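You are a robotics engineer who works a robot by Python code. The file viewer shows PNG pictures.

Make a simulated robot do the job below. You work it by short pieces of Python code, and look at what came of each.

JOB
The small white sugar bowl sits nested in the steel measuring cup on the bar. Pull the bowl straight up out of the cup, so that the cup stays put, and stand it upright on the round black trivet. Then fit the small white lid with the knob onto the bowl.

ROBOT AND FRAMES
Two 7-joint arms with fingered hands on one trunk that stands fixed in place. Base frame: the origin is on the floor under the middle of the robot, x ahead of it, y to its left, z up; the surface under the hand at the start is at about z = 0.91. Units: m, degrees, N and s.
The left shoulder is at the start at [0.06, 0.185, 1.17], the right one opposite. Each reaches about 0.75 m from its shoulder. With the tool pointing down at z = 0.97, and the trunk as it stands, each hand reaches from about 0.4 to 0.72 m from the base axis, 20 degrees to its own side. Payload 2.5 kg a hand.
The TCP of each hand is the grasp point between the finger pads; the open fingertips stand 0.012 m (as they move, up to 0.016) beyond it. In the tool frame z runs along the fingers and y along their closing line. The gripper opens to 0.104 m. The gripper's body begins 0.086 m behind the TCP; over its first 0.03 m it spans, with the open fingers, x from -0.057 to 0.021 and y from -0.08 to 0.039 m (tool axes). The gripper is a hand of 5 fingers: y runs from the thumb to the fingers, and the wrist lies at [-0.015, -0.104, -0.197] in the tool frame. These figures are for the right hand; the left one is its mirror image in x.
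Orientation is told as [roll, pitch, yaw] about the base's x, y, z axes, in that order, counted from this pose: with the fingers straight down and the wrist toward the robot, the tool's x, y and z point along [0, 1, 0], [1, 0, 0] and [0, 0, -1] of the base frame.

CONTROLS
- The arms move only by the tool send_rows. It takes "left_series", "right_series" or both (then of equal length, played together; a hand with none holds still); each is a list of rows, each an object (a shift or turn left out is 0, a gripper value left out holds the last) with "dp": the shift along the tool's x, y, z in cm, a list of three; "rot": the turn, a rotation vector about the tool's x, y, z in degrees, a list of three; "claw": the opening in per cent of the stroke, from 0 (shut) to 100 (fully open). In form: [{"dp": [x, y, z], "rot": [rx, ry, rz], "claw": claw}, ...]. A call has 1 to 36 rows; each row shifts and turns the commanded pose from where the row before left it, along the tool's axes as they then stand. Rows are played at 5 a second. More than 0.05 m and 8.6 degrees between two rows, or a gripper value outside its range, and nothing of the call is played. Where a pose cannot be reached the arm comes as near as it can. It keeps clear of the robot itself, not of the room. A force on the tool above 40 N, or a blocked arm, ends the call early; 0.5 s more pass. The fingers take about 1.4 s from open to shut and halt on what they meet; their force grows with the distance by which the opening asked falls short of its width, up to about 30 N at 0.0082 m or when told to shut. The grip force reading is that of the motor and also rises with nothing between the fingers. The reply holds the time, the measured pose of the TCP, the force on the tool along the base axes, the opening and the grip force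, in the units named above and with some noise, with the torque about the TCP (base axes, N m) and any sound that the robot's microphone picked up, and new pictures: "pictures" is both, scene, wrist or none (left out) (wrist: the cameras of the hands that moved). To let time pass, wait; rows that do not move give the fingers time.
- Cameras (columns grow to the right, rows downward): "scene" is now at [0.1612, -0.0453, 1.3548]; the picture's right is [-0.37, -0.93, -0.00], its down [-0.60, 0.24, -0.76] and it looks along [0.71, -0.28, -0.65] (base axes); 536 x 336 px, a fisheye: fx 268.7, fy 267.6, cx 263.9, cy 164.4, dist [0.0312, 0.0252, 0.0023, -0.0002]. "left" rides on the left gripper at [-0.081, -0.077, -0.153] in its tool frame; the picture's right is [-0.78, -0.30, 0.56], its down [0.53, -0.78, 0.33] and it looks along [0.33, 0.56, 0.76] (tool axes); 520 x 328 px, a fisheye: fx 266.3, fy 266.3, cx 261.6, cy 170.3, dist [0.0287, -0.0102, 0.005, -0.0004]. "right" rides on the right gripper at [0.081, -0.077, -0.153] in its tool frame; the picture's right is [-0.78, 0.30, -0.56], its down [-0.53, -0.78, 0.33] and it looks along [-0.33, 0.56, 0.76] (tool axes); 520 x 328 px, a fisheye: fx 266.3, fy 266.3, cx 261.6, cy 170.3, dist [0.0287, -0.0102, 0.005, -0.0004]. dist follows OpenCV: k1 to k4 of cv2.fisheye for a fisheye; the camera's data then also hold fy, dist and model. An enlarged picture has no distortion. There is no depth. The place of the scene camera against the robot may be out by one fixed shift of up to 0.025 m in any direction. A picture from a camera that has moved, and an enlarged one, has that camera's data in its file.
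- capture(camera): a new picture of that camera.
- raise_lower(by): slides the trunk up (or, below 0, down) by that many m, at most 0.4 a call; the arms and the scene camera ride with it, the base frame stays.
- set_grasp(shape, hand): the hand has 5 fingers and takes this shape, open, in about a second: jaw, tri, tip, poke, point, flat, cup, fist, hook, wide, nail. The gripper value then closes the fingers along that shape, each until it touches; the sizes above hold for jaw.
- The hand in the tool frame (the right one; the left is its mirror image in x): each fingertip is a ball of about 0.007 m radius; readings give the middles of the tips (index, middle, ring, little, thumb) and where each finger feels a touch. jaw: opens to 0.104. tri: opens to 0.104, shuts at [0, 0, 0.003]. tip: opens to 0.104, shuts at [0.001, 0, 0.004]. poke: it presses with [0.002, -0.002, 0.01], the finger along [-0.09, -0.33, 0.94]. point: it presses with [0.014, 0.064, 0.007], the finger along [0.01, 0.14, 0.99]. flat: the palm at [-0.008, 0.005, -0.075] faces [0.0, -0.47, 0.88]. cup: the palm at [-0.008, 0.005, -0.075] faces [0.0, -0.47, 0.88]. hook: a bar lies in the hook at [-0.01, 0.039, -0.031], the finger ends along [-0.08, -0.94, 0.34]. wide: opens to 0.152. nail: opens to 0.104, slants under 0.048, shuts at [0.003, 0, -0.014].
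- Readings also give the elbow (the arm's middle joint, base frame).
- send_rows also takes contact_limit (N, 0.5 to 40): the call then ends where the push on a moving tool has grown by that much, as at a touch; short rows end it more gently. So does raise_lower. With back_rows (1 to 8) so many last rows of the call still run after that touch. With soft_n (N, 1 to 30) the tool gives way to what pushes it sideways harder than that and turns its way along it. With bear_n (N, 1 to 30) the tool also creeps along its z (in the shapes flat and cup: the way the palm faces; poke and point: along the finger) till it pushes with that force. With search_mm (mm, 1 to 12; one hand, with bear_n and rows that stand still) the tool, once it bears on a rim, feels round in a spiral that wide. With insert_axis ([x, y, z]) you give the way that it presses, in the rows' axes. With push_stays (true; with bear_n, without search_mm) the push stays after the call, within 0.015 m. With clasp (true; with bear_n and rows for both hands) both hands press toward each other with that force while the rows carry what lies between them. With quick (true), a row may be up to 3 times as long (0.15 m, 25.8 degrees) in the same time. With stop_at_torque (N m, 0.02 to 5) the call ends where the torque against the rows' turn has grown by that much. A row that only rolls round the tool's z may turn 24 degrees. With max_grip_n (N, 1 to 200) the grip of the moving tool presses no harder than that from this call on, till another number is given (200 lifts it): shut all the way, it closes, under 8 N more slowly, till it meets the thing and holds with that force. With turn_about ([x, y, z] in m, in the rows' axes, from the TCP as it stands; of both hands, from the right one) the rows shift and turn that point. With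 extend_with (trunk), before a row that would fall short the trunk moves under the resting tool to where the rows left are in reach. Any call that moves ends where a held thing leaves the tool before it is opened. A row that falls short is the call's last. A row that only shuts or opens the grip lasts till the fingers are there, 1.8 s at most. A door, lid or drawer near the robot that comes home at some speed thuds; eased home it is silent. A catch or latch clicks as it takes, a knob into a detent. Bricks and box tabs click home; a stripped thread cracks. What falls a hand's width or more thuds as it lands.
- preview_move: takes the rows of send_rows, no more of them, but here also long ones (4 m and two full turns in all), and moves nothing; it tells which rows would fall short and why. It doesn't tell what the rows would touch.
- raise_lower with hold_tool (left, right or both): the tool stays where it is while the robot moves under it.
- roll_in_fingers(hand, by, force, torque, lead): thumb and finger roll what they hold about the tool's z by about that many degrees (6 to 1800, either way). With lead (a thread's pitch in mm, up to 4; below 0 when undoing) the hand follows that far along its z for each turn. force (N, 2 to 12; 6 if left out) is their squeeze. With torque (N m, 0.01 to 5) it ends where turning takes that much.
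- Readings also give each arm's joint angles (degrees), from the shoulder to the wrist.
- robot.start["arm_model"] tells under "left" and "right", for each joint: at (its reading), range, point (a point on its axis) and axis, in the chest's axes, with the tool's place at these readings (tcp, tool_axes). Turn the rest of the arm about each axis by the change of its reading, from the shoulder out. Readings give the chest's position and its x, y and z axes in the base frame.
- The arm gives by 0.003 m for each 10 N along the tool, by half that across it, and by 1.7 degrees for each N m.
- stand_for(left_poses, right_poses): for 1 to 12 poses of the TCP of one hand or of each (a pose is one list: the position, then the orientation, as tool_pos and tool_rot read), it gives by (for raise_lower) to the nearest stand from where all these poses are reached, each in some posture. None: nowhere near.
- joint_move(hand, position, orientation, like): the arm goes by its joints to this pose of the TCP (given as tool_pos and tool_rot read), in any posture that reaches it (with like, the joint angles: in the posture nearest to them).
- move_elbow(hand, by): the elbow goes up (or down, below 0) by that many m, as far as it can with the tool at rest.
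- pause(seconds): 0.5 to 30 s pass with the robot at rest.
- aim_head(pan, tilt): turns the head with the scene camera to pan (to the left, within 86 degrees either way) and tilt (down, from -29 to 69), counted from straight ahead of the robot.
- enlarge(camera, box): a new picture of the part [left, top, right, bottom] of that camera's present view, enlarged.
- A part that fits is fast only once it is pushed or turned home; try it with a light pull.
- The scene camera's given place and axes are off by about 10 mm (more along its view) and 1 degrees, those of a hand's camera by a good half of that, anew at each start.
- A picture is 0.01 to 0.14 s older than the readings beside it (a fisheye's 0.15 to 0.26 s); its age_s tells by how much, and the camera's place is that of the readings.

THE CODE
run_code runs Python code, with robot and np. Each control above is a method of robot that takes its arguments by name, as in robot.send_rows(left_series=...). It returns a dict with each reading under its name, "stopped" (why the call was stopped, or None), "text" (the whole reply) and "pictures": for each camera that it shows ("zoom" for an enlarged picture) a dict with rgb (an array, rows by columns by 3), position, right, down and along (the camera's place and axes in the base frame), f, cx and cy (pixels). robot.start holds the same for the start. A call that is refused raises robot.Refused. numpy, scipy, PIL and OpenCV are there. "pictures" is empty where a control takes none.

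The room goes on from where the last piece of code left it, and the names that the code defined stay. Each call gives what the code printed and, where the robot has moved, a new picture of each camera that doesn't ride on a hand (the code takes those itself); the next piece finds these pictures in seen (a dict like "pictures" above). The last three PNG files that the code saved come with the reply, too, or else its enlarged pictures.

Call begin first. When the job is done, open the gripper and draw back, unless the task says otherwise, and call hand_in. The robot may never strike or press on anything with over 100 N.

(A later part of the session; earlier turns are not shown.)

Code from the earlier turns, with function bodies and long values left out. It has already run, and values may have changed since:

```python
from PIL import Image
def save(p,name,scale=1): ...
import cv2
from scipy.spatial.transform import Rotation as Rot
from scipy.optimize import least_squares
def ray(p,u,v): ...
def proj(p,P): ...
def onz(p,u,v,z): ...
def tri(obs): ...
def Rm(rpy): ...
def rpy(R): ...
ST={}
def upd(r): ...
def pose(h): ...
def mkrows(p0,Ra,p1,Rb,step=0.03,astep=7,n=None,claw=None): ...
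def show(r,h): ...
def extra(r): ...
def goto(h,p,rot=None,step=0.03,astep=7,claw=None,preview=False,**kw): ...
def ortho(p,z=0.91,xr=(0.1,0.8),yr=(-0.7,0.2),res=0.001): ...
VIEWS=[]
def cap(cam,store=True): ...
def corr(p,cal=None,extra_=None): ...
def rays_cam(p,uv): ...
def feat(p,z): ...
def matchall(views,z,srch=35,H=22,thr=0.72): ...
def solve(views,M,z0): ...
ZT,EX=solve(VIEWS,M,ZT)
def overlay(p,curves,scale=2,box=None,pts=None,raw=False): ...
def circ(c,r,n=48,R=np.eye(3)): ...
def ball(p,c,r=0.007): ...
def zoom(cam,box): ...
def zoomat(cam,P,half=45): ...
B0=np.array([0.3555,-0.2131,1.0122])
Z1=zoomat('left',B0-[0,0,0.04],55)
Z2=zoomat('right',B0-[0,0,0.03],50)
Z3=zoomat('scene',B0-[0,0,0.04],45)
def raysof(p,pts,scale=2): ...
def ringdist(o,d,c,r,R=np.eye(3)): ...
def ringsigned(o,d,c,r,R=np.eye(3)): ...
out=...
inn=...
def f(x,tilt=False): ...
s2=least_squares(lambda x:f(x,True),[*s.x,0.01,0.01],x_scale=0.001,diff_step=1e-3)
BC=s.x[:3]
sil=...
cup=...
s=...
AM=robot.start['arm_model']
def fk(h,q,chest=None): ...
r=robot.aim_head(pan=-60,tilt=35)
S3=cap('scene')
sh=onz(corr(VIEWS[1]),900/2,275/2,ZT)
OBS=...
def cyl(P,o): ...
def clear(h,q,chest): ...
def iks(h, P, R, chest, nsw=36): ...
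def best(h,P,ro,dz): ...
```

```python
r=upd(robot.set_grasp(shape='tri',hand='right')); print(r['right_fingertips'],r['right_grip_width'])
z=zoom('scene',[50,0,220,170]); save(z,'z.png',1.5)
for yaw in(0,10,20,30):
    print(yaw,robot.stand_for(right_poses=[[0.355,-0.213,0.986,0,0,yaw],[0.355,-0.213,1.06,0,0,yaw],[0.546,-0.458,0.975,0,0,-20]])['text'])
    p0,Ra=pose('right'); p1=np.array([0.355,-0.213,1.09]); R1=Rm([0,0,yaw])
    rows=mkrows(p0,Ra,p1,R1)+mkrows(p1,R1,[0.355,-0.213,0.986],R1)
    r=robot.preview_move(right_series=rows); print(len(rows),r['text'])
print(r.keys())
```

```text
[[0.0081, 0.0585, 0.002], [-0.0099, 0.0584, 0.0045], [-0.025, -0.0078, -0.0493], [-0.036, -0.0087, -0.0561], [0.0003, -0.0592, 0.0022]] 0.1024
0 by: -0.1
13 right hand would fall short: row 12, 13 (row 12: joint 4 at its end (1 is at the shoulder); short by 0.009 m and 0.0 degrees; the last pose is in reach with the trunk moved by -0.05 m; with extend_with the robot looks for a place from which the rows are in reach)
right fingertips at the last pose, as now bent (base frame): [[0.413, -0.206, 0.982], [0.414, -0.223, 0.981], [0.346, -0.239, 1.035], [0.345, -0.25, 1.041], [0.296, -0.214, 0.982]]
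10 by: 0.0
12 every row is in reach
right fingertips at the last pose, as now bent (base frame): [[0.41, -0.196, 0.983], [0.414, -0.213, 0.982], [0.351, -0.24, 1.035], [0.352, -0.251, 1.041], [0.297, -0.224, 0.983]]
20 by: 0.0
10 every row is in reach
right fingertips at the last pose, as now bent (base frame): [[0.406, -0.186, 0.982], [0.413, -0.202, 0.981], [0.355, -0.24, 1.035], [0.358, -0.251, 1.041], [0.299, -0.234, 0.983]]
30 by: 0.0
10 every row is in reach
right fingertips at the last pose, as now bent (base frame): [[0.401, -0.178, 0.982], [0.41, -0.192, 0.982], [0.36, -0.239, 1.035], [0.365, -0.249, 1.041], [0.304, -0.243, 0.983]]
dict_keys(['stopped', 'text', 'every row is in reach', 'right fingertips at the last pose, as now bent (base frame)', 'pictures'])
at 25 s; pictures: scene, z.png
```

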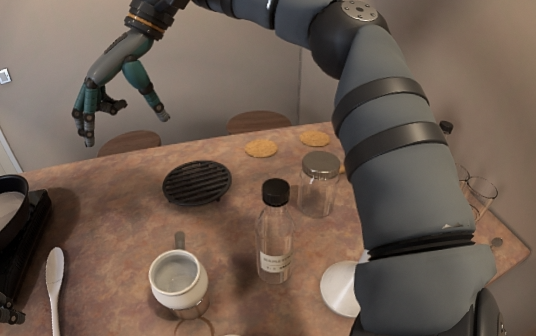

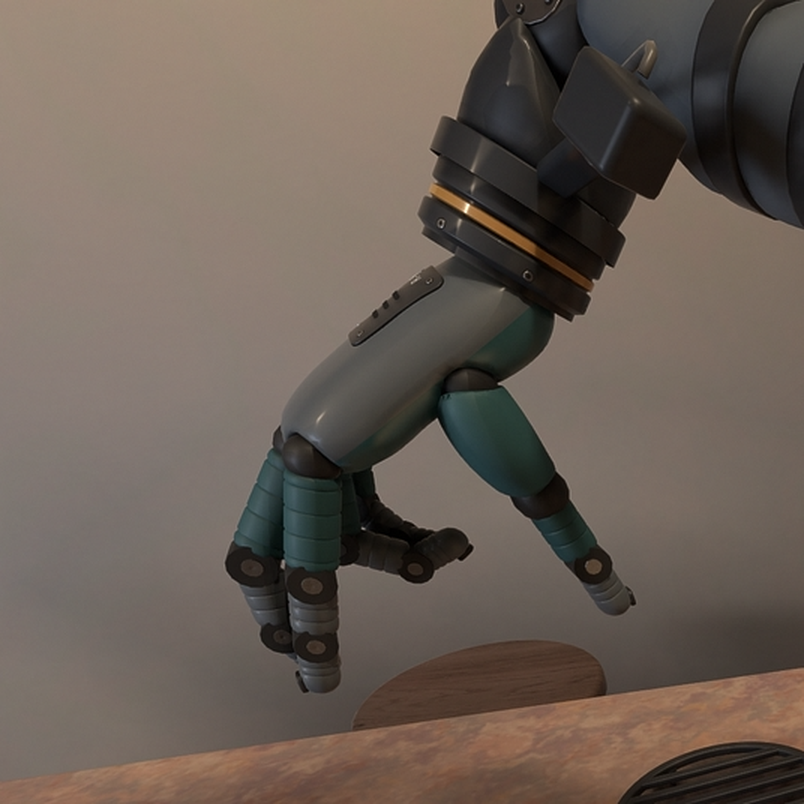

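```python
def intool(p,h,pts,scale,xplane):
    P,R=pose(h); out=[]
    for o,d in raysof(p,pts,scale):
        o=R.T@(o-P); d=R.T@d; out.append(o+d*(xplane-o[0])/d[0])
    return np.array(out)
print('thumb tip, ip, mcp, base\n',intool(z,'right',[(612,598),(593,566),(540,495),(470,385)],1.5,0.0))
print('thumb inner\n',intool(z,'right',[(600,611),(575,575),(553,550),(531,518),(510,497),(470,470),(442,425)],1.5,0.0))
print('index\n',intool(z,'right',[(320,675),(318,648),(311,585),(312,460),(340,675),(338,620),(340,550),(342,480)],1.5,0.008))
print('ring\n',intool(z,'right',[(452,543),(415,568),(415,584),(348,548),(350,565),(380,573)],1.5,-0.025))
P,R=pose('right')
overlay(z,[ball(z,P+R@np.array(t)) for t in ST['right_fingertips']]+[circ(P+R@[0,0,-0.029],0.0394),circ(P,0.044)],2).save('z.png')
```

```text
thumb tip, ip, mcp, base
 [[ 0.     -0.0612 -0.0054]
 [ 0.     -0.0571 -0.0218]
 [ 0.     -0.0446 -0.0557]
 [ 0.     -0.0322 -0.0997]]
thumb inner
 [[ 0.     -0.0547 -0.0006]
 [ 0.     -0.0488 -0.0195]
 [-0.     -0.0431 -0.0323]
 [ 0.     -0.0386 -0.0472]
 [ 0.     -0.0334 -0.057 ]
 [ 0.     -0.0225 -0.0697]
 [ 0.     -0.0184 -0.0872]]
index
 [[ 0.008   0.0537 -0.0043]
 [ 0.008   0.05   -0.0153]
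 [ 0.008   0.0426 -0.0399]
 [ 0.008   0.0252 -0.0833]
 [ 0.008   0.0475 -0.0024]
 [ 0.008   0.0397 -0.0246]
 [ 0.008   0.029  -0.0508]
 [ 0.008   0.019  -0.0752]]
ring
 [[-0.025  -0.0064 -0.0349]
 [-0.025   0.0105 -0.0274]
 [-0.025   0.0129 -0.0206]
 [-0.025   0.0305 -0.0407]
 [-0.025   0.0324 -0.0338]
 [-0.025   0.0235 -0.0282]]
at 25 s; pictures: z.png
```

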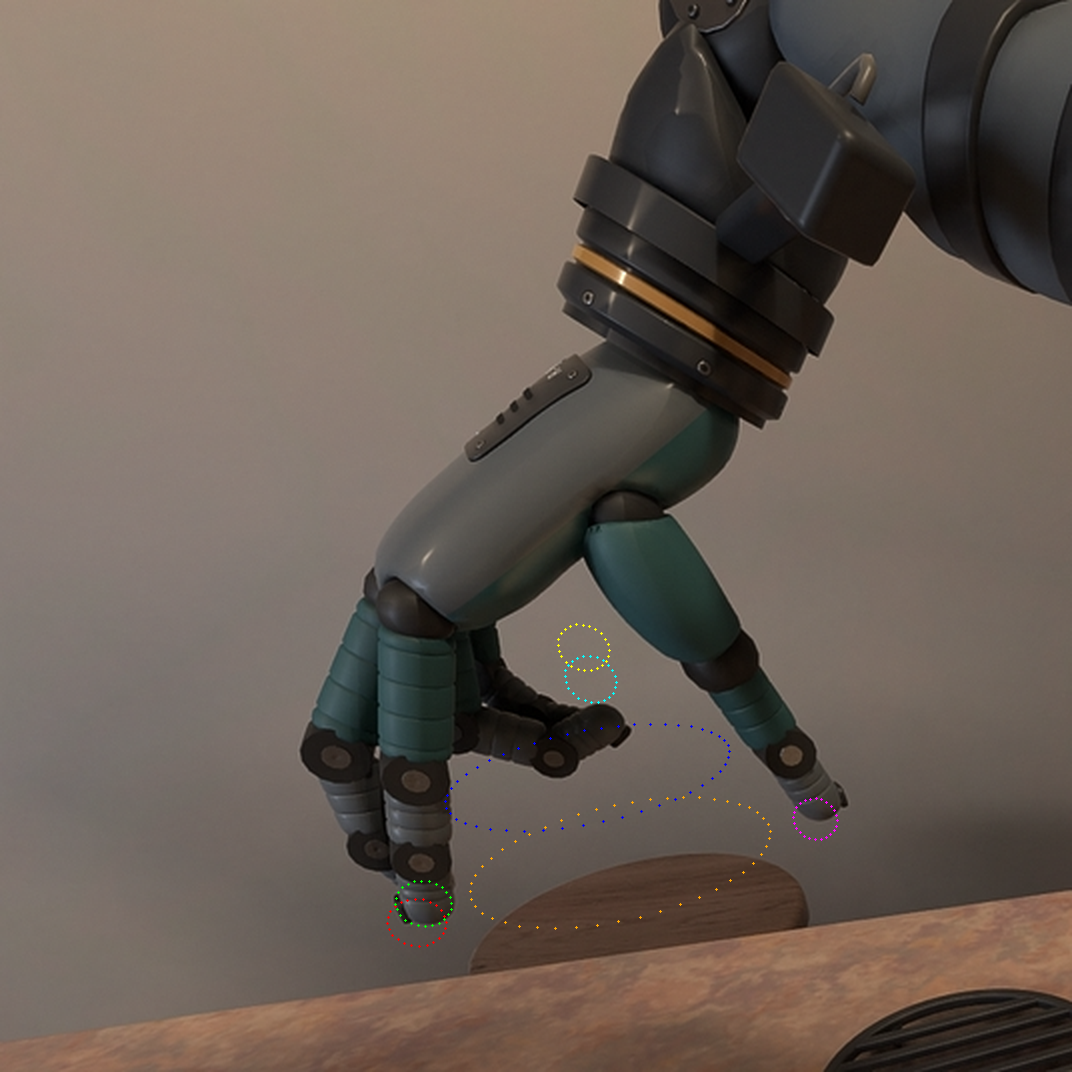

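```python
def status(h):
    q=ST[h+'_joint angles']; print(h,'q',q,'elbow',ST[h+'_elbow'],'chest',ST['chest position'],'clear',clear(h,q,np.array(ST['chest position'])))
r=goto('right',[0.38,-0.22,1.15],[0,0,20]); status('right')
r=goto('right',[BC[0],BC[1],1.07],[0,0,15],step=0.02); status('right'); print(ST['right_fingertips'])
upd(robot.aim_head(pan=-40,tilt=52))
pl=cap('left',False); pr=cap('right',False)
Image.fromarray(np.vstack([pl['rgb'],pr['rgb']])).resize((1040,1312),Image.LANCZOS).save('m.png')
```

```text
right pos [0.3785, -0.2195, 1.1505] rot [0.1, -0.5, 20.3] F [0.0, 0.4, 0.8] T [-0.01, 0.04, -0.03] w 0.1024 gf 0.0 stopped None
    right joints allow a turn about the tool's z of: [110.0, -130.0]
right q [-2.9, 115.5, 32.1, 120.6, 112.4, -64.0, 23.6] elbow [0.0835, -0.4253, 1.2933] chest [0.0029, 0.0, 1.1717] clear (np.float64(0.08811555102406156), 'bottle', 4)
right pos [0.3542, -0.2146, 1.0704] rot [0.0, 0.2, 14.9] F [0.2, 0.2, 0.0] T [0.04, -0.02, 0.0] w 0.1024 gf 0.0 stopped None
    right joints allow a turn about the tool's z of: [120.0, -210.0]
right q [-0.1, 107.2, 20.4, 137.7, 92.4, -61.2, 42.1] elbow [0.0774, -0.4426, 1.256] chest [0.0028, -0.0001, 1.1717] clear (np.float64(0.06552413656895205), 'bottle', 2)
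[[0.0081, 0.0585, 0.002], [-0.0099, 0.0584, 0.0045], [-0.0257, -0.007, -0.0558], [-0.0372, -0.008, -0.0617], [-0.0003, -0.0598, 0.0021]]
at 31 s; pictures: scene, m.png
```

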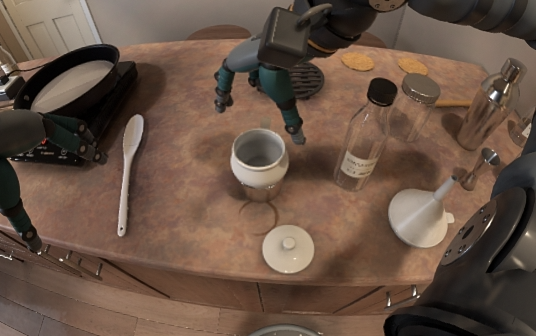

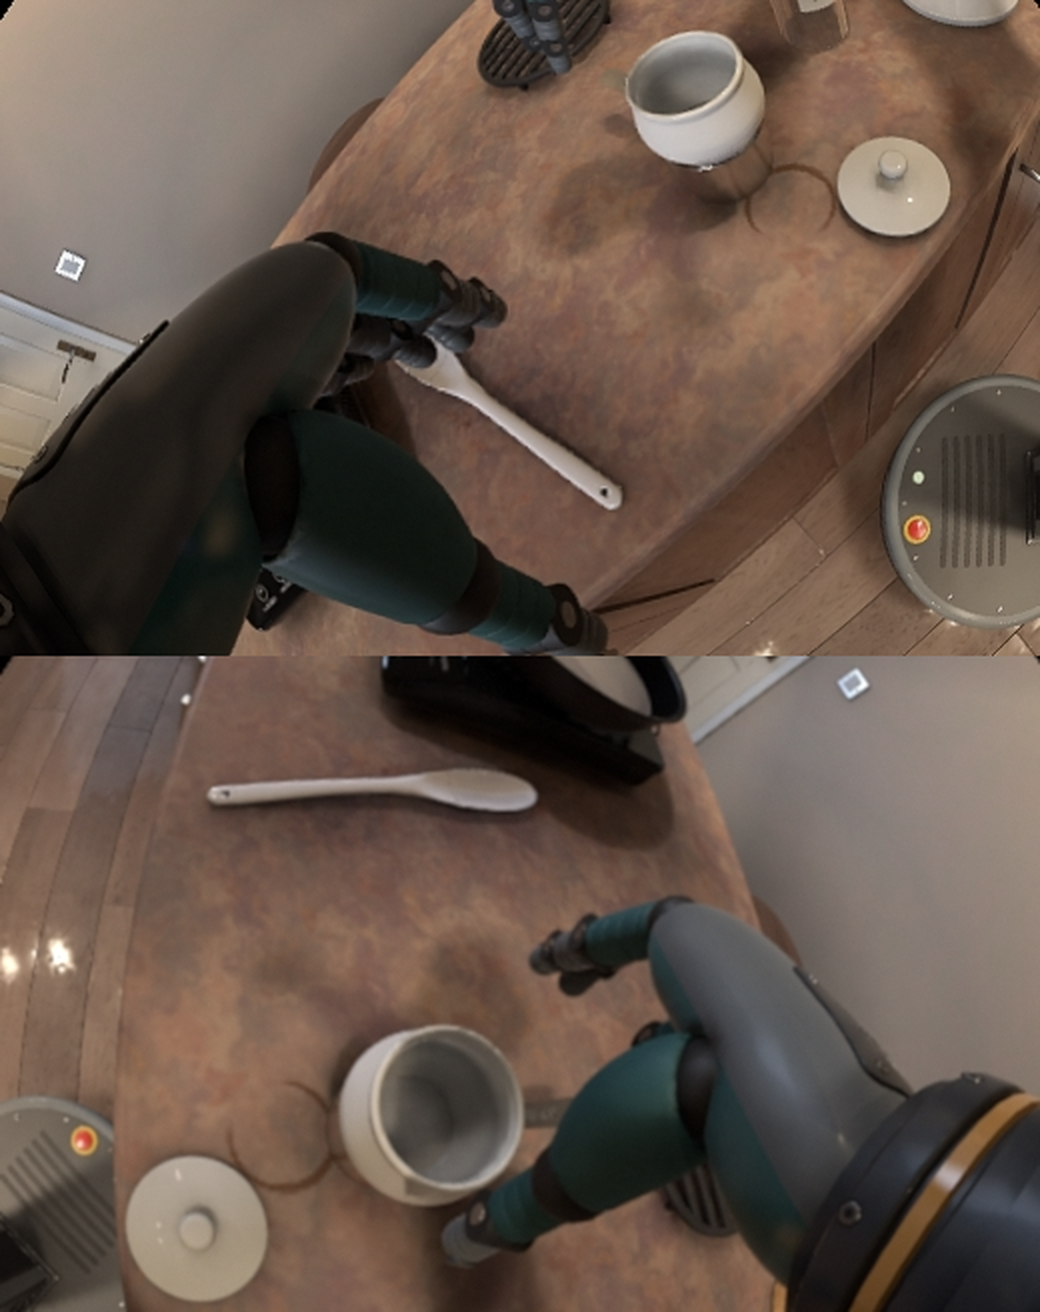

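```python
goto('right',[BC[0],BC[1],0.998],[0,0,20],preview=True)
r=goto('right',[BC[0],BC[1],1.035],[0,0,20],step=0.01,contact_limit=4); status('right')
upd(robot.pause(seconds=0.5)); P,R=pose('right')
tips=[P+R@np.array(t) for t in ST['right_fingertips']]
z1=zoomat('right',BC,75); z2=zoomat('scene',BC,60); z3=zoomat('left',BC,60)
for z,n in((z1,'a'),(z2,'b'),(z3,'c')): overlay(z,[circ(BC,0.037)]+[ball(z,tips[i]) for i in(0,1,4)],1.6).save(n+'.png')
```

```text
every row is in reach
right fingertips at the last pose, as now bent (base frame): [[0.407, -0.186, 0.993], [0.414, -0.201, 0.992], [0.357, -0.239, 1.052], [0.36, -0.25, 1.058], [0.299, -0.233, 0.994]]
right pos [0.3553, -0.2128, 1.034] rot [-0.2, 0.1, 19.8] F [-0.9, -0.2, -0.1] T [-0.02, -0.02, -0.04] w 0.1024 gf 0.0 stopped None
    right joints allow a turn about the tool's z of: [120.0, -210.0]
right q [-3.7, 102.9, 15.8, 139.2, 85.2, -57.2, 38.3] elbow [0.0837, -0.4449, 1.2351] chest [0.003, -0.0001, 1.1717] clear (np.float64(0.049790549190193864), 'bottle', 2)
at 33 s; pictures: scene, a.png, b.png, c.png
```

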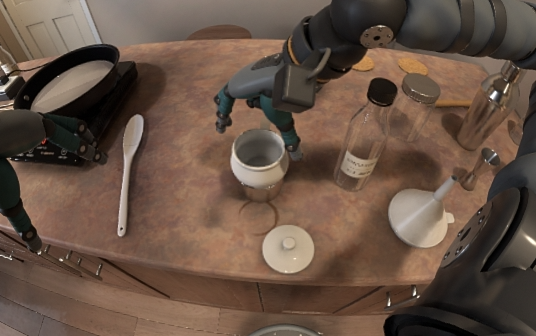

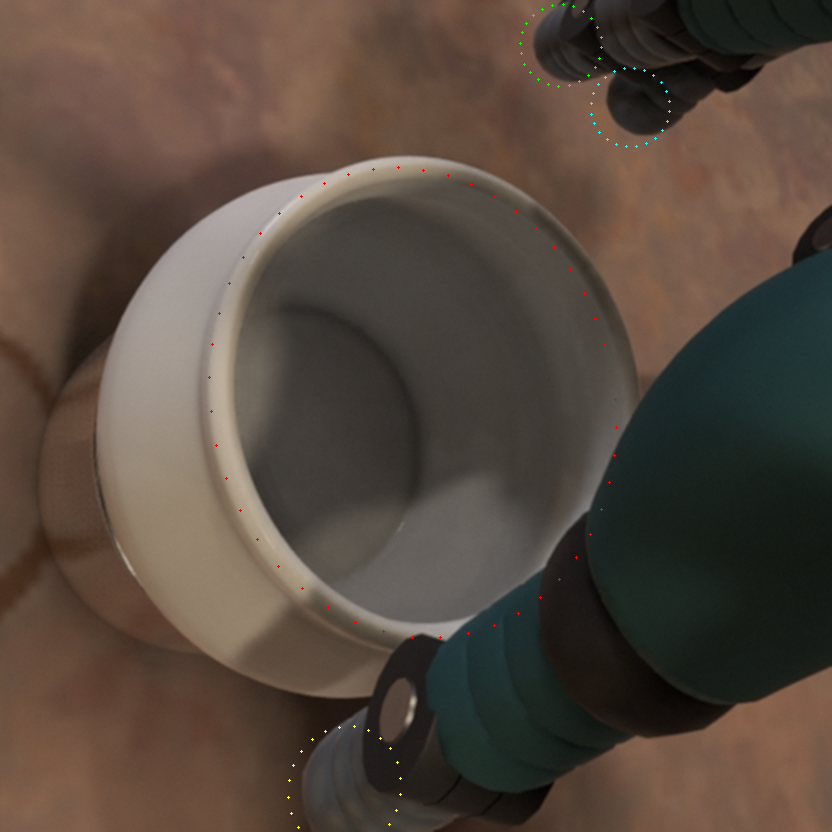

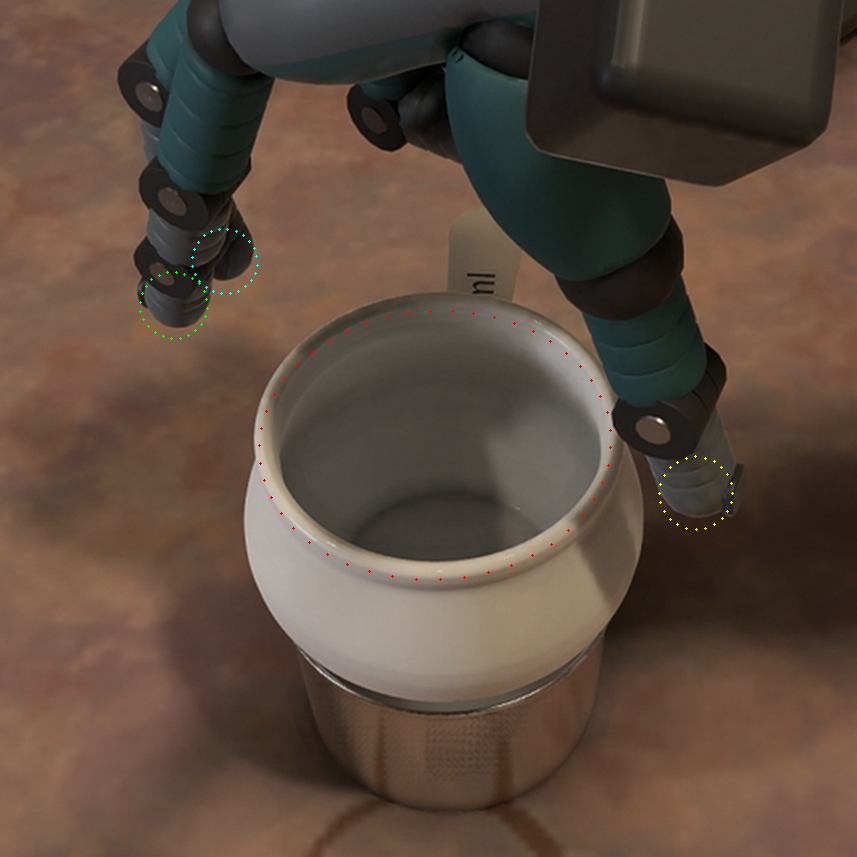

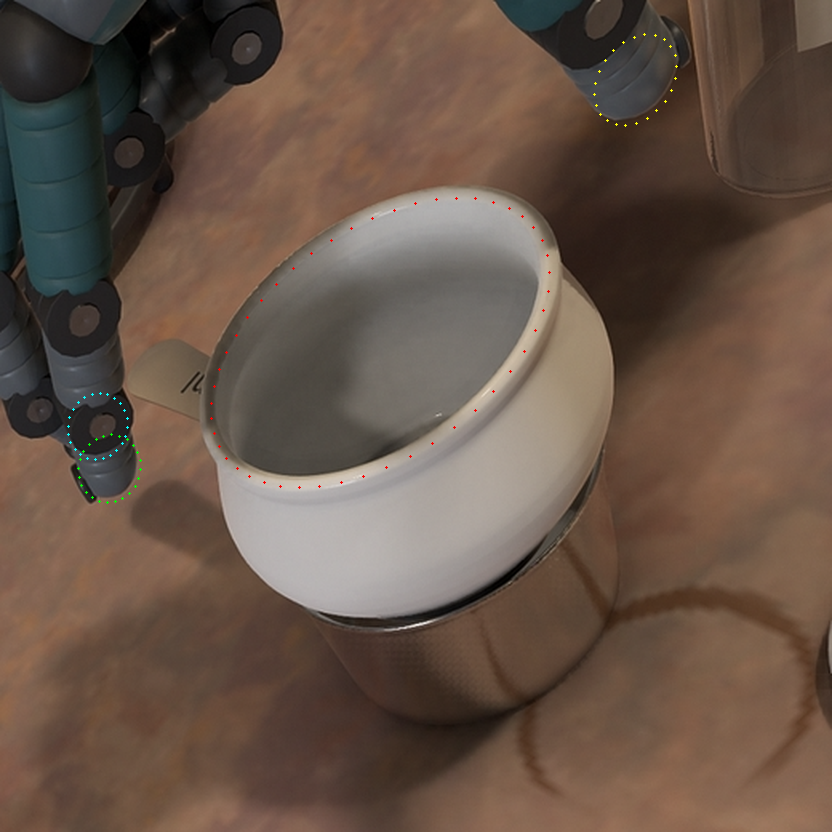

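```python
r=goto('right',[BC[0]+0.0005,BC[1]-0.0005,0.997],[0,0,20],step=0.006,contact_limit=3); status('right')
if not r['stopped']:
    r=upd(robot.send_rows(right_series=[{'claw':0},{},{},{}],max_grip_n=7)); show(r,'right'); extra(r); print(r['right_fingertips'])
upd(robot.pause(seconds=0.5))
z2=zoomat('scene',BC-[0,0,0.02],60); z3=zoomat('left',BC-[0,0,0.02],60)
for z,n in((z2,'b'),(z3,'c')): overlay(z,[circ(BC,0.037)],1.6).save(n+'.png')
```

```text
right pos [0.3558, -0.2143, 0.9964] rot [0.0, 0.2, 20.3] F [0.8, -0.3, -0.1] T [0.01, -0.04, 0.02] w 0.1024 gf 0.1 stopped None
    right joints allow a turn about the tool's z of: [10.0, -210.0]
right q [-8.9, 100.3, 11.4, 140.3, 75.2, -53.4, 40.3] elbow [0.0873, -0.4496, 1.2181] chest [0.0029, -0.0002, 1.1717] clear (np.float64(0.031521585657602436), 'bottle', 2)
right pos [0.3562, -0.2142, 0.9961] rot [0.0, 0.2, 20.2] F [0.0, -0.1, 0.6] T [0.0, 0.0, -0.01] w 0.079 gf 7.2 stopped None
    left_mean force: [-0.11, -0.05, 0.05]
    right_mean force: [-0.06, -0.15, 0.48]
    right_touch: [[0.008, 0.0384, 0.0051], [-0.0082, 0.0396, 0.0049], -, -, [-0.0005, -0.0433, 0.0051]]
    right joints allow a turn about the tool's z of: [10.0, -210.0]
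[[0.0088, 0.0434, 0.0039], [-0.0093, 0.0438, 0.004], [-0.0254, -0.0065, -0.0599], [-0.0364, -0.0081, -0.0657], [-0.0007, -0.0492, 0.003]]
at 38 s; pictures: scene, b.png, c.png
```

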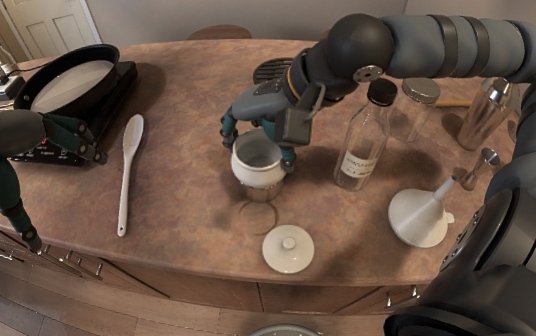

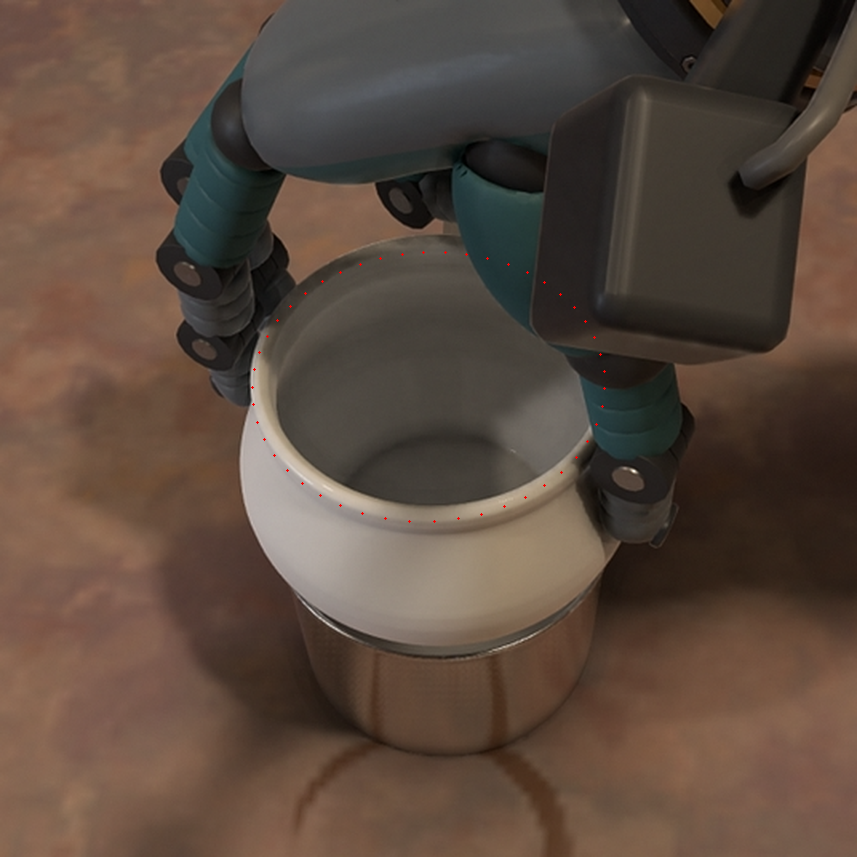

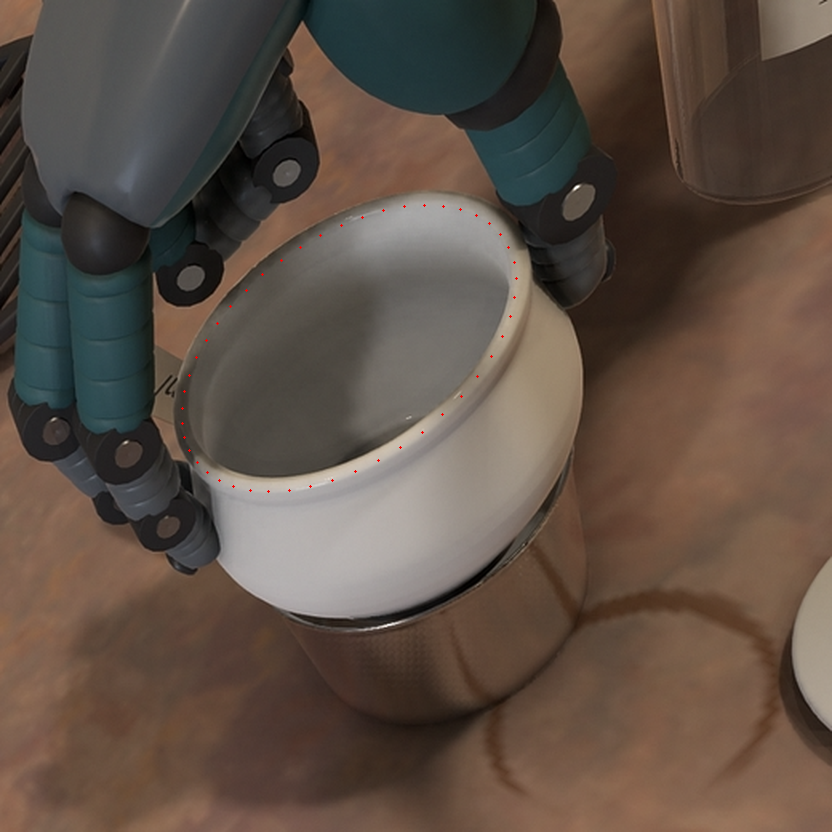

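```python
ZB_scene=z2; ZB_left=z3
r=upd(robot.send_rows(right_series=[{'claw':0},{},{},{}],max_grip_n=14)); show(r,'right'); extra(r)
G0=pose('right')
r=upd(robot.send_rows(right_series=[{'dp':[0,0,-0.15]}]*4+[{}]*4,contact_limit=8)); show(r,'right'); extra(r)
upd(robot.pause(seconds=0.5))
z2=zoomat('scene',BC-[0,0,0.02],60); z3=zoomat('left',BC-[0,0,0.02],60)
Image.fromarray(np.hstack([ZB_scene['rgb'],z2['rgb']])).resize((1608,804),Image.LANCZOS).save('b.png')
Image.fromarray(np.hstack([ZB_left['rgb'],z3['rgb']])).resize((1608,804),Image.LANCZOS).save('c.png')
```

```text
right pos [0.3558, -0.214, 0.9959] rot [0.0, 0.1, 20.2] F [-0.1, -1.0, 1.0] T [-0.01, -0.02, 0.01] w 0.0762 gf 13.9 stopped None
    left_mean force: [-0.31, -0.17, 0.15]
    right_mean force: [0.52, -0.17, 1.83]
    right_touch: [[0.0082, 0.0406, 0.005], [-0.0083, 0.0388, 0.005], -, -, [0.0001, -0.0428, 0.0041]]
    right joints allow a turn about the tool's z of: [10.0, -210.0]
right pos [0.3552, -0.2142, 1.0015] rot [0.3, -0.1, 20.2] F [-0.2, 0.2, -1.9] T [-0.04, 0.02, -0.05] w 0.0761 gf 13.9 stopped None
    left_mean force: [0.21, -0.01, 0.03]
    right_mean force: [-0.07, 0.2, -1.94]
    right_touch: [[0.0087, 0.0394, 0.0048], [-0.0087, 0.0391, 0.0052], -, -, [-0.0008, -0.0433, 0.0037]]
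    right joints allow a turn about the tool's z of: [10.0, -210.0]
at 41 s; pictures: scene, b.png, c.png
```

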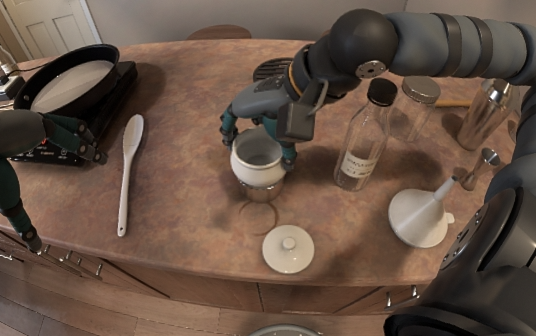

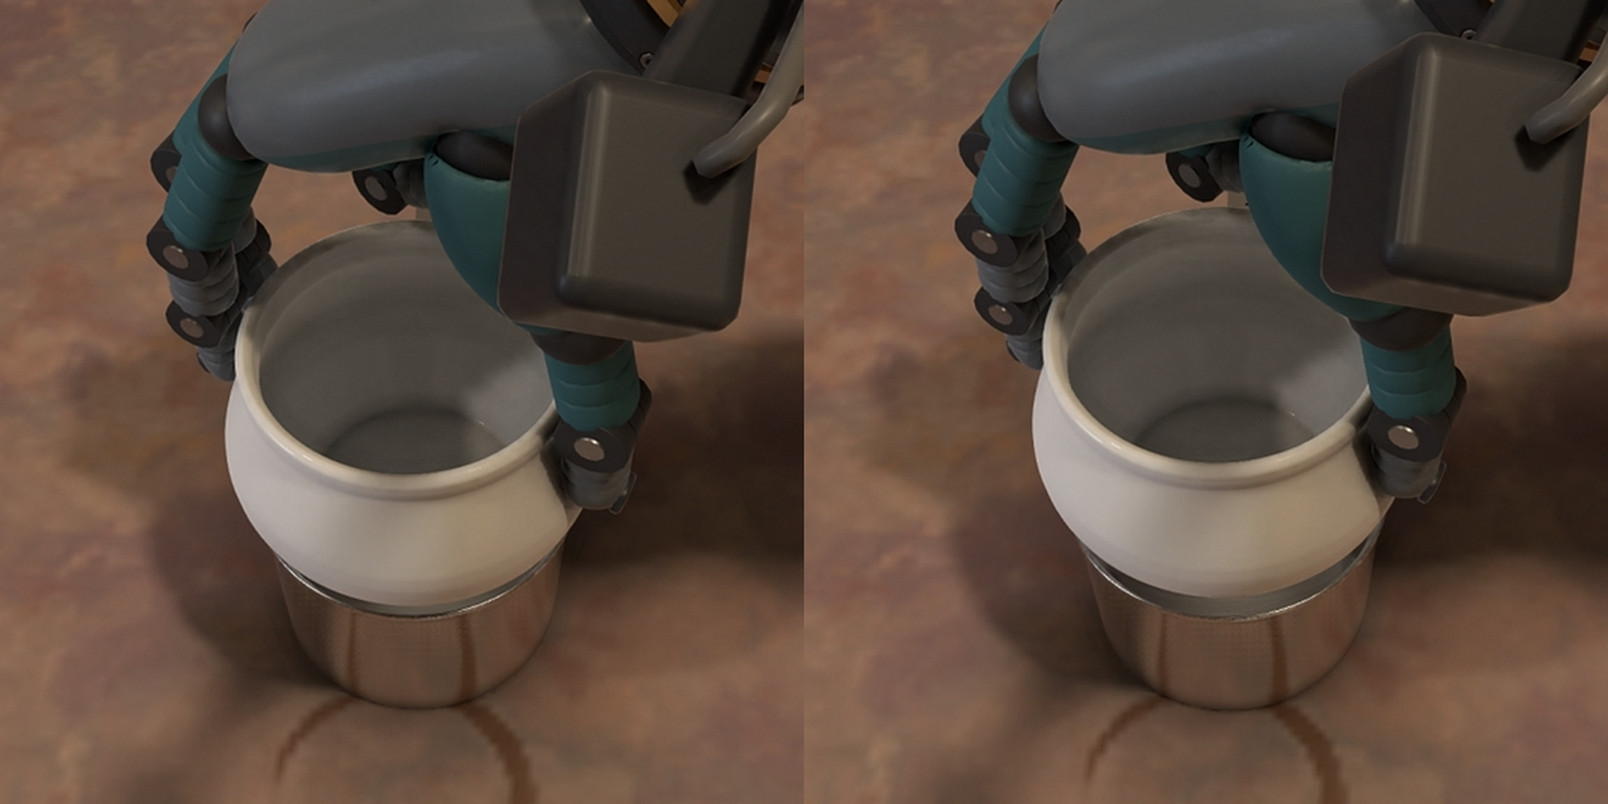

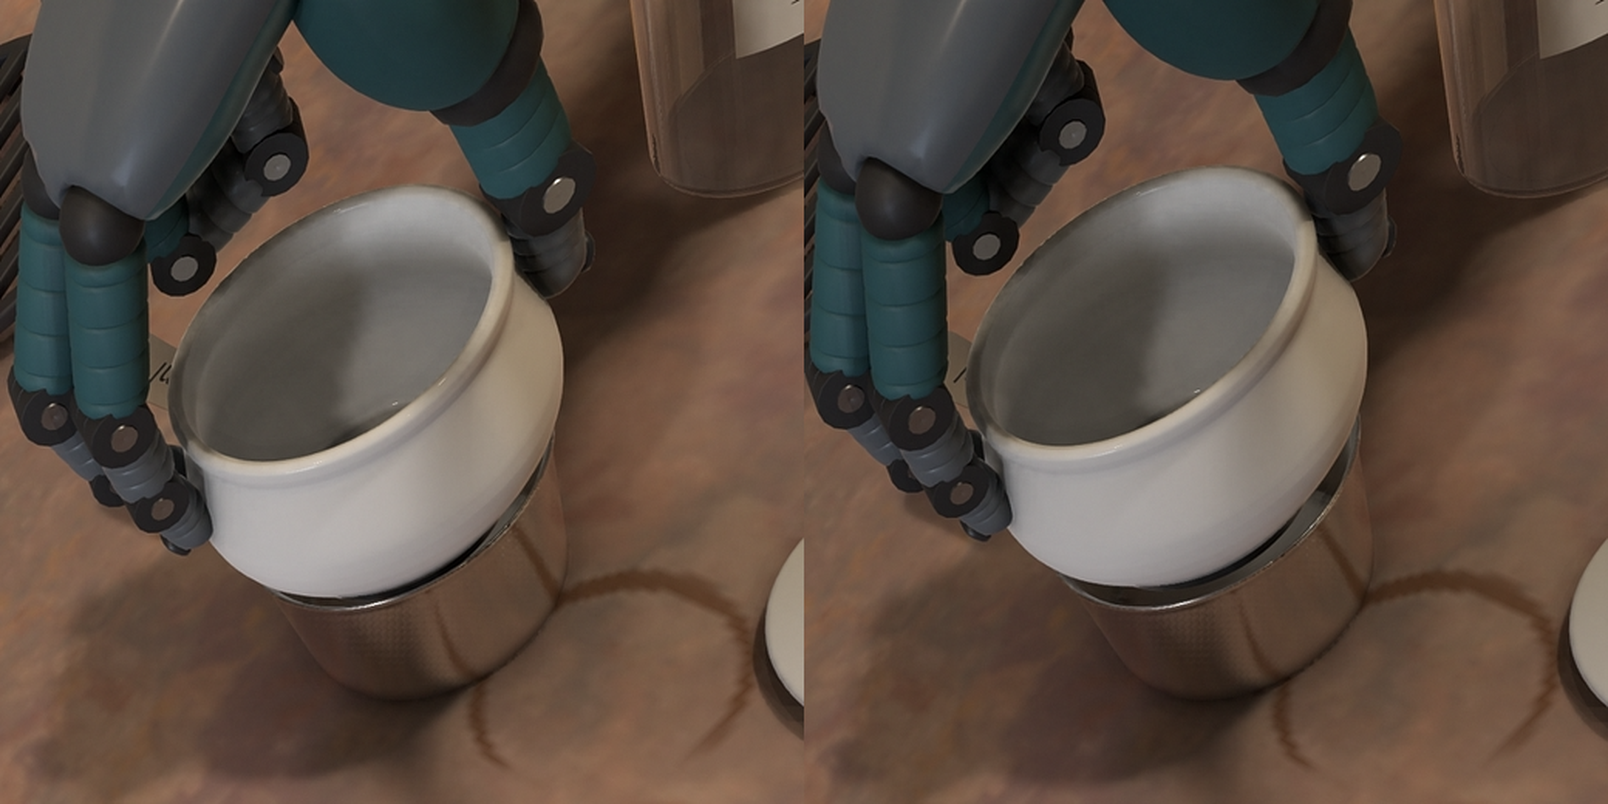

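```python
W0=zoom('right',[150,100,330,280])
r=upd(robot.send_rows(right_series=[{'dp':[0,0,-0.4]}]*5+[{'dp':[0,0,-0.7]}]*6+[{}]*3)); show(r,'right'); extra(r); status('right')
W1=zoom('right',[150,100,330,280])
z2=zoomat('scene',BC-[0,0,0.0],60); z3=zoomat('left',BC-[0,0,0.0],70)
Image.fromarray(np.hstack([W0['rgb'],W1['rgb']])).resize((1560,780),Image.LANCZOS).save('a.png')
save(z2,'b.png',1.5); save(z3,'c.png',1.5)
```

```text
right pos [0.3559, -0.2135, 1.0654] rot [0.3, -0.1, 20.2] F [1.3, 0.5, -1.8] T [0.03, -0.01, 0.01] w 0.0761 gf 13.5 stopped None
    left_mean force: [-0.03, -0.39, -0.16]
    right_mean force: [-0.16, 0.01, -1.84]
    right_touch: [[0.0082, 0.0403, 0.005], [-0.0084, 0.0388, 0.0052], -, -, [-0.0004, -0.0425, 0.004]]
    right joints allow a turn about the tool's z of: [130.0, -200.0]
right q [0.4, 105.0, 18.6, 136.6, 94.0, -59.6, 34.5] elbow [0.0763, -0.4436, 1.2484] chest [0.0031, -0.0002, 1.1717] clear (np.float64(0.06316035334685172), 'bottle', 2)
at 44 s; pictures: scene, a.png, b.png, c.png
```

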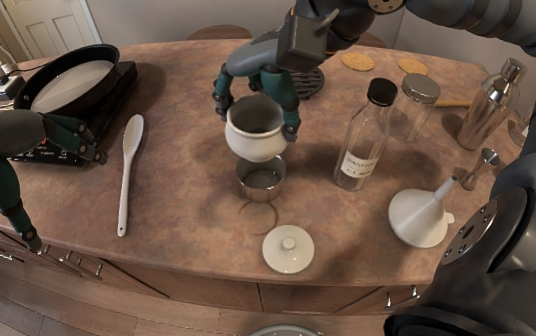

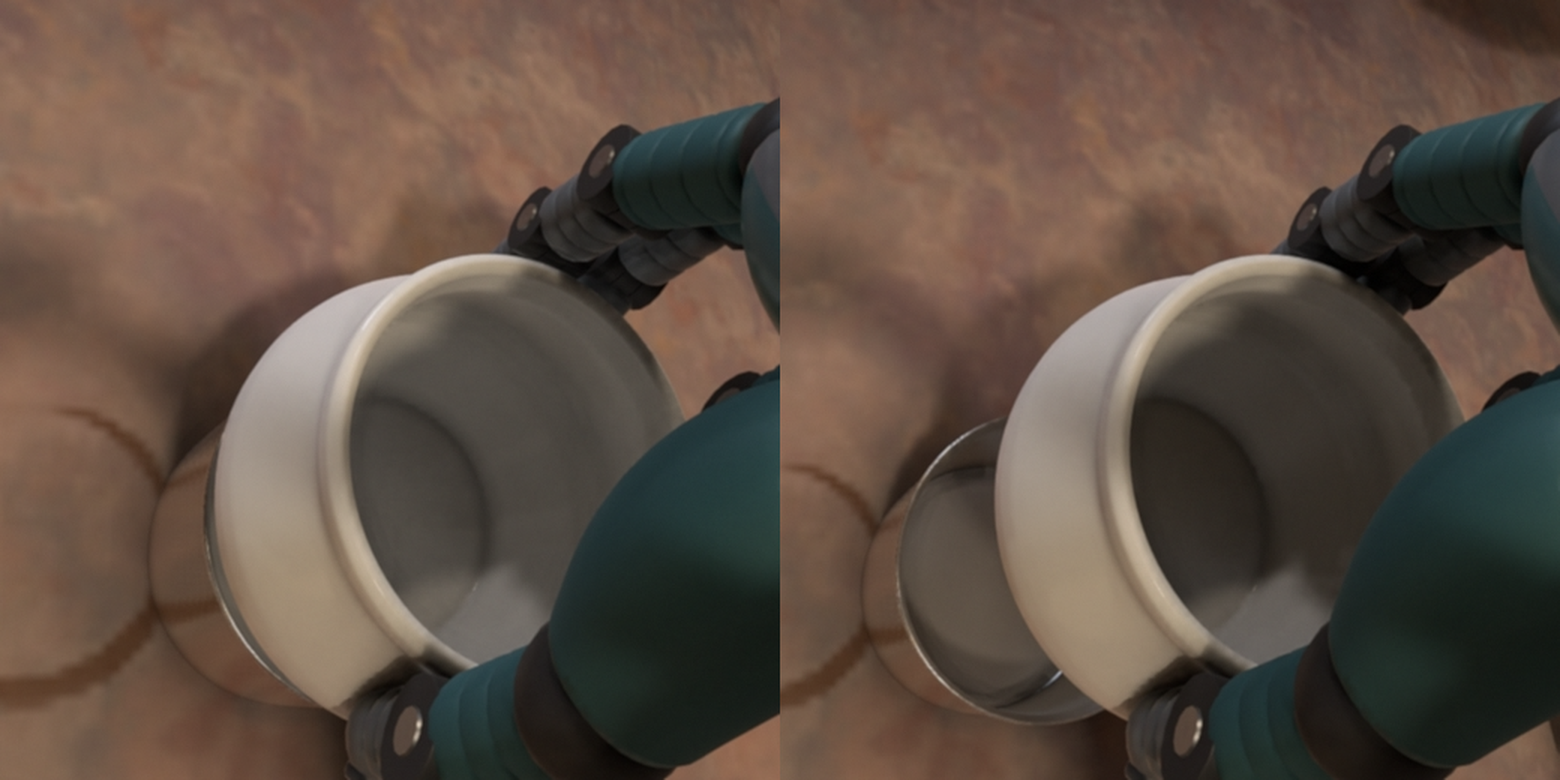

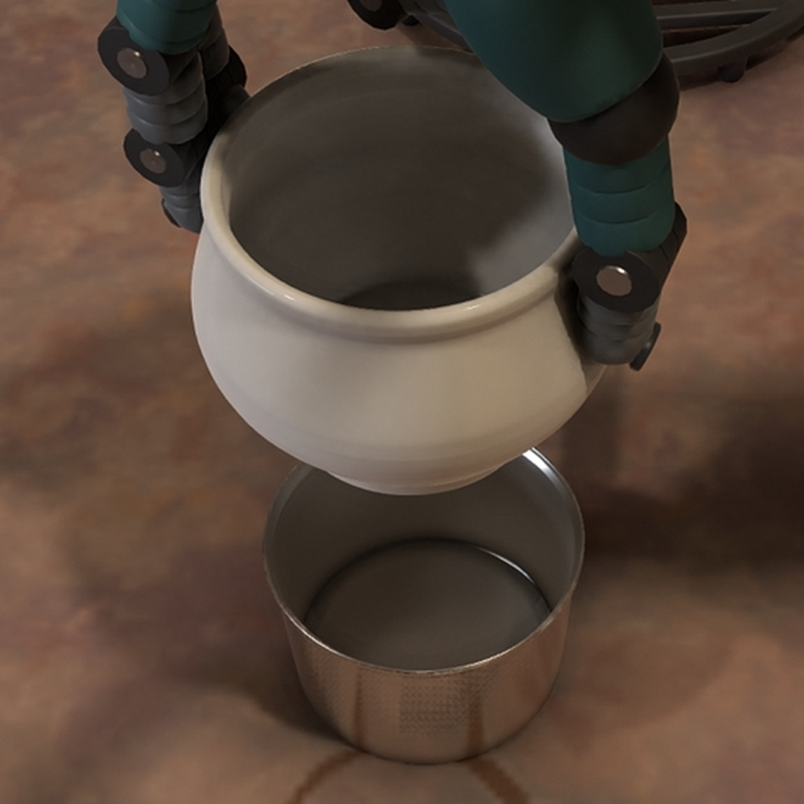

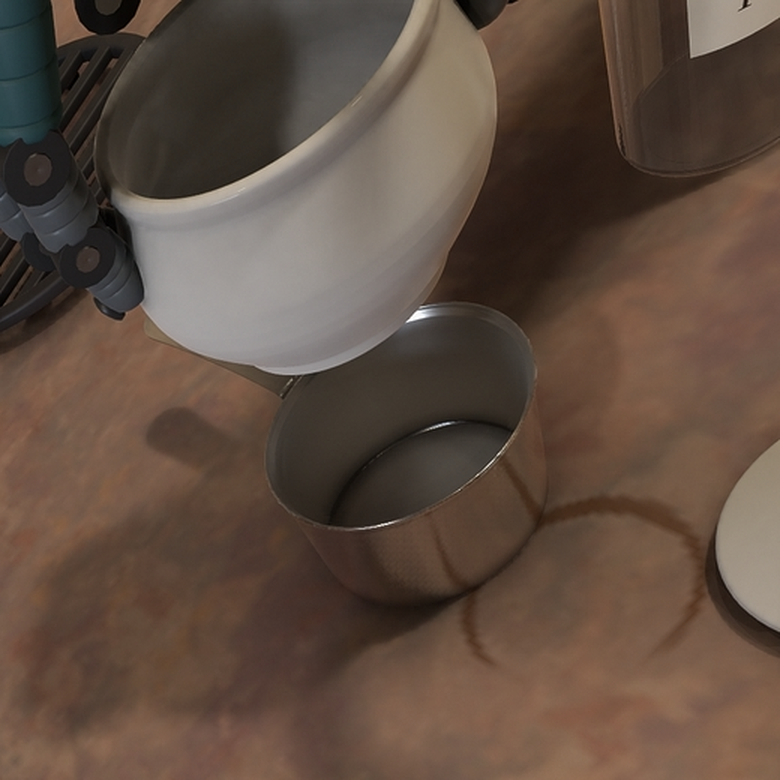

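```python
P,R=pose('right')
foot=raysof(z3,[(255,368),(300,374),(360,355),(410,315),(442,265)],1.5)+raysof(z2,[(328,473),(370,489),(415,494),(460,488),(500,468)],1.5)
s=least_squares(lambda x:np.array([ringsigned(o,d,np.array([P[0]-0.0005,P[1],x[0]]),x[1]) for o,d in foot])*1000,[1.015,0.029],x_scale=0.001,diff_step=1e-4); print(s.x,s.x[0]-P[2],s.fun.round(1))
TV=np.array([0.5463,-0.4578,0.933])
ims=[]
for k in(0,3,4,5,6,10,11):
    p=VIEWS[k]; u,v=proj(corr(p),TV)[0]; box=(int(u-66),int(v-66),int(u+66),int(v+66))
    ims.append(np.array(overlay(p,[circ(TV,0.085),TV[None]],3,box)))
ims.append(ims[0]*0)
Image.fromarray(np.vstack([np.hstack(ims[:4]),np.hstack(ims[4:])])).save('a.png')
for yaw in(10,0,-10,-20,-30):
    p0,Ra=pose('right'); p1=np.array([0.46,-0.30,1.07]); R1=Rm([0,0,(20+yaw)/2]); p2=np.array([TV[0],TV[1],1.05]);R2=Rm([0,0,yaw])
    rows=mkrows(p0,Ra,p1,R1)+mkrows(p1,R1,p2,R2)+mkrows(p2,R2,[TV[0],TV[1],0.975],R2)
    print(yaw,len(rows),robot.preview_move(right_series=rows)['text'].split('\n')[0])
```

```text
[1.0188 0.0282] -0.046600427973466196 [-0.1 -0.2  0.4  0.3  0.6 -0.7 -0.8 -0.5  0.2  0.6]
Traceback (most recent call last):
  File "code22", line 11, in <module>
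    Image.fromarray(np.vstack([np.hstack(ims[:4]),np.hstack(ims[4:])])).save('a.png')
                               ~~~~~~~~~^^^^^^^^^
ValueError: all the input array dimensions except for the concatenation axis must match exactly, but along dimension 0, the array at index 0 has size 396 and the array at index 1 has size 393
at 44 s; pictures: none, as the robot has not moved
```

```python
ims=[cv2.resize(i,(396,396)) for i in ims]
Image.fromarray(np.vstack([np.hstack(ims[:4]),np.hstack(ims[4:])])).save('a.png')
for yaw in(10,0,-10,-20,-30):
    p0,Ra=pose('right'); p1=np.array([0.46,-0.30,1.07]); R1=Rm([0,0,(20+yaw)/2]); p2=np.array([TV[0],TV[1],1.05]);R2=Rm([0,0,yaw])
    rows=mkrows(p0,Ra,p1,R1)+mkrows(p1,R1,p2,R2)+mkrows(p2,R2,[TV[0],TV[1],0.975],R2)
    print(yaw,len(rows),robot.preview_move(right_series=rows)['text'].split('\n')[0])
```

```text
10 15 every row is in reach
0 15 every row is in reach
-10 15 every row is in reach
-20 15 every row is in reach
-30 15 every row is in reach
at 44 s; pictures: scene, a.png
```

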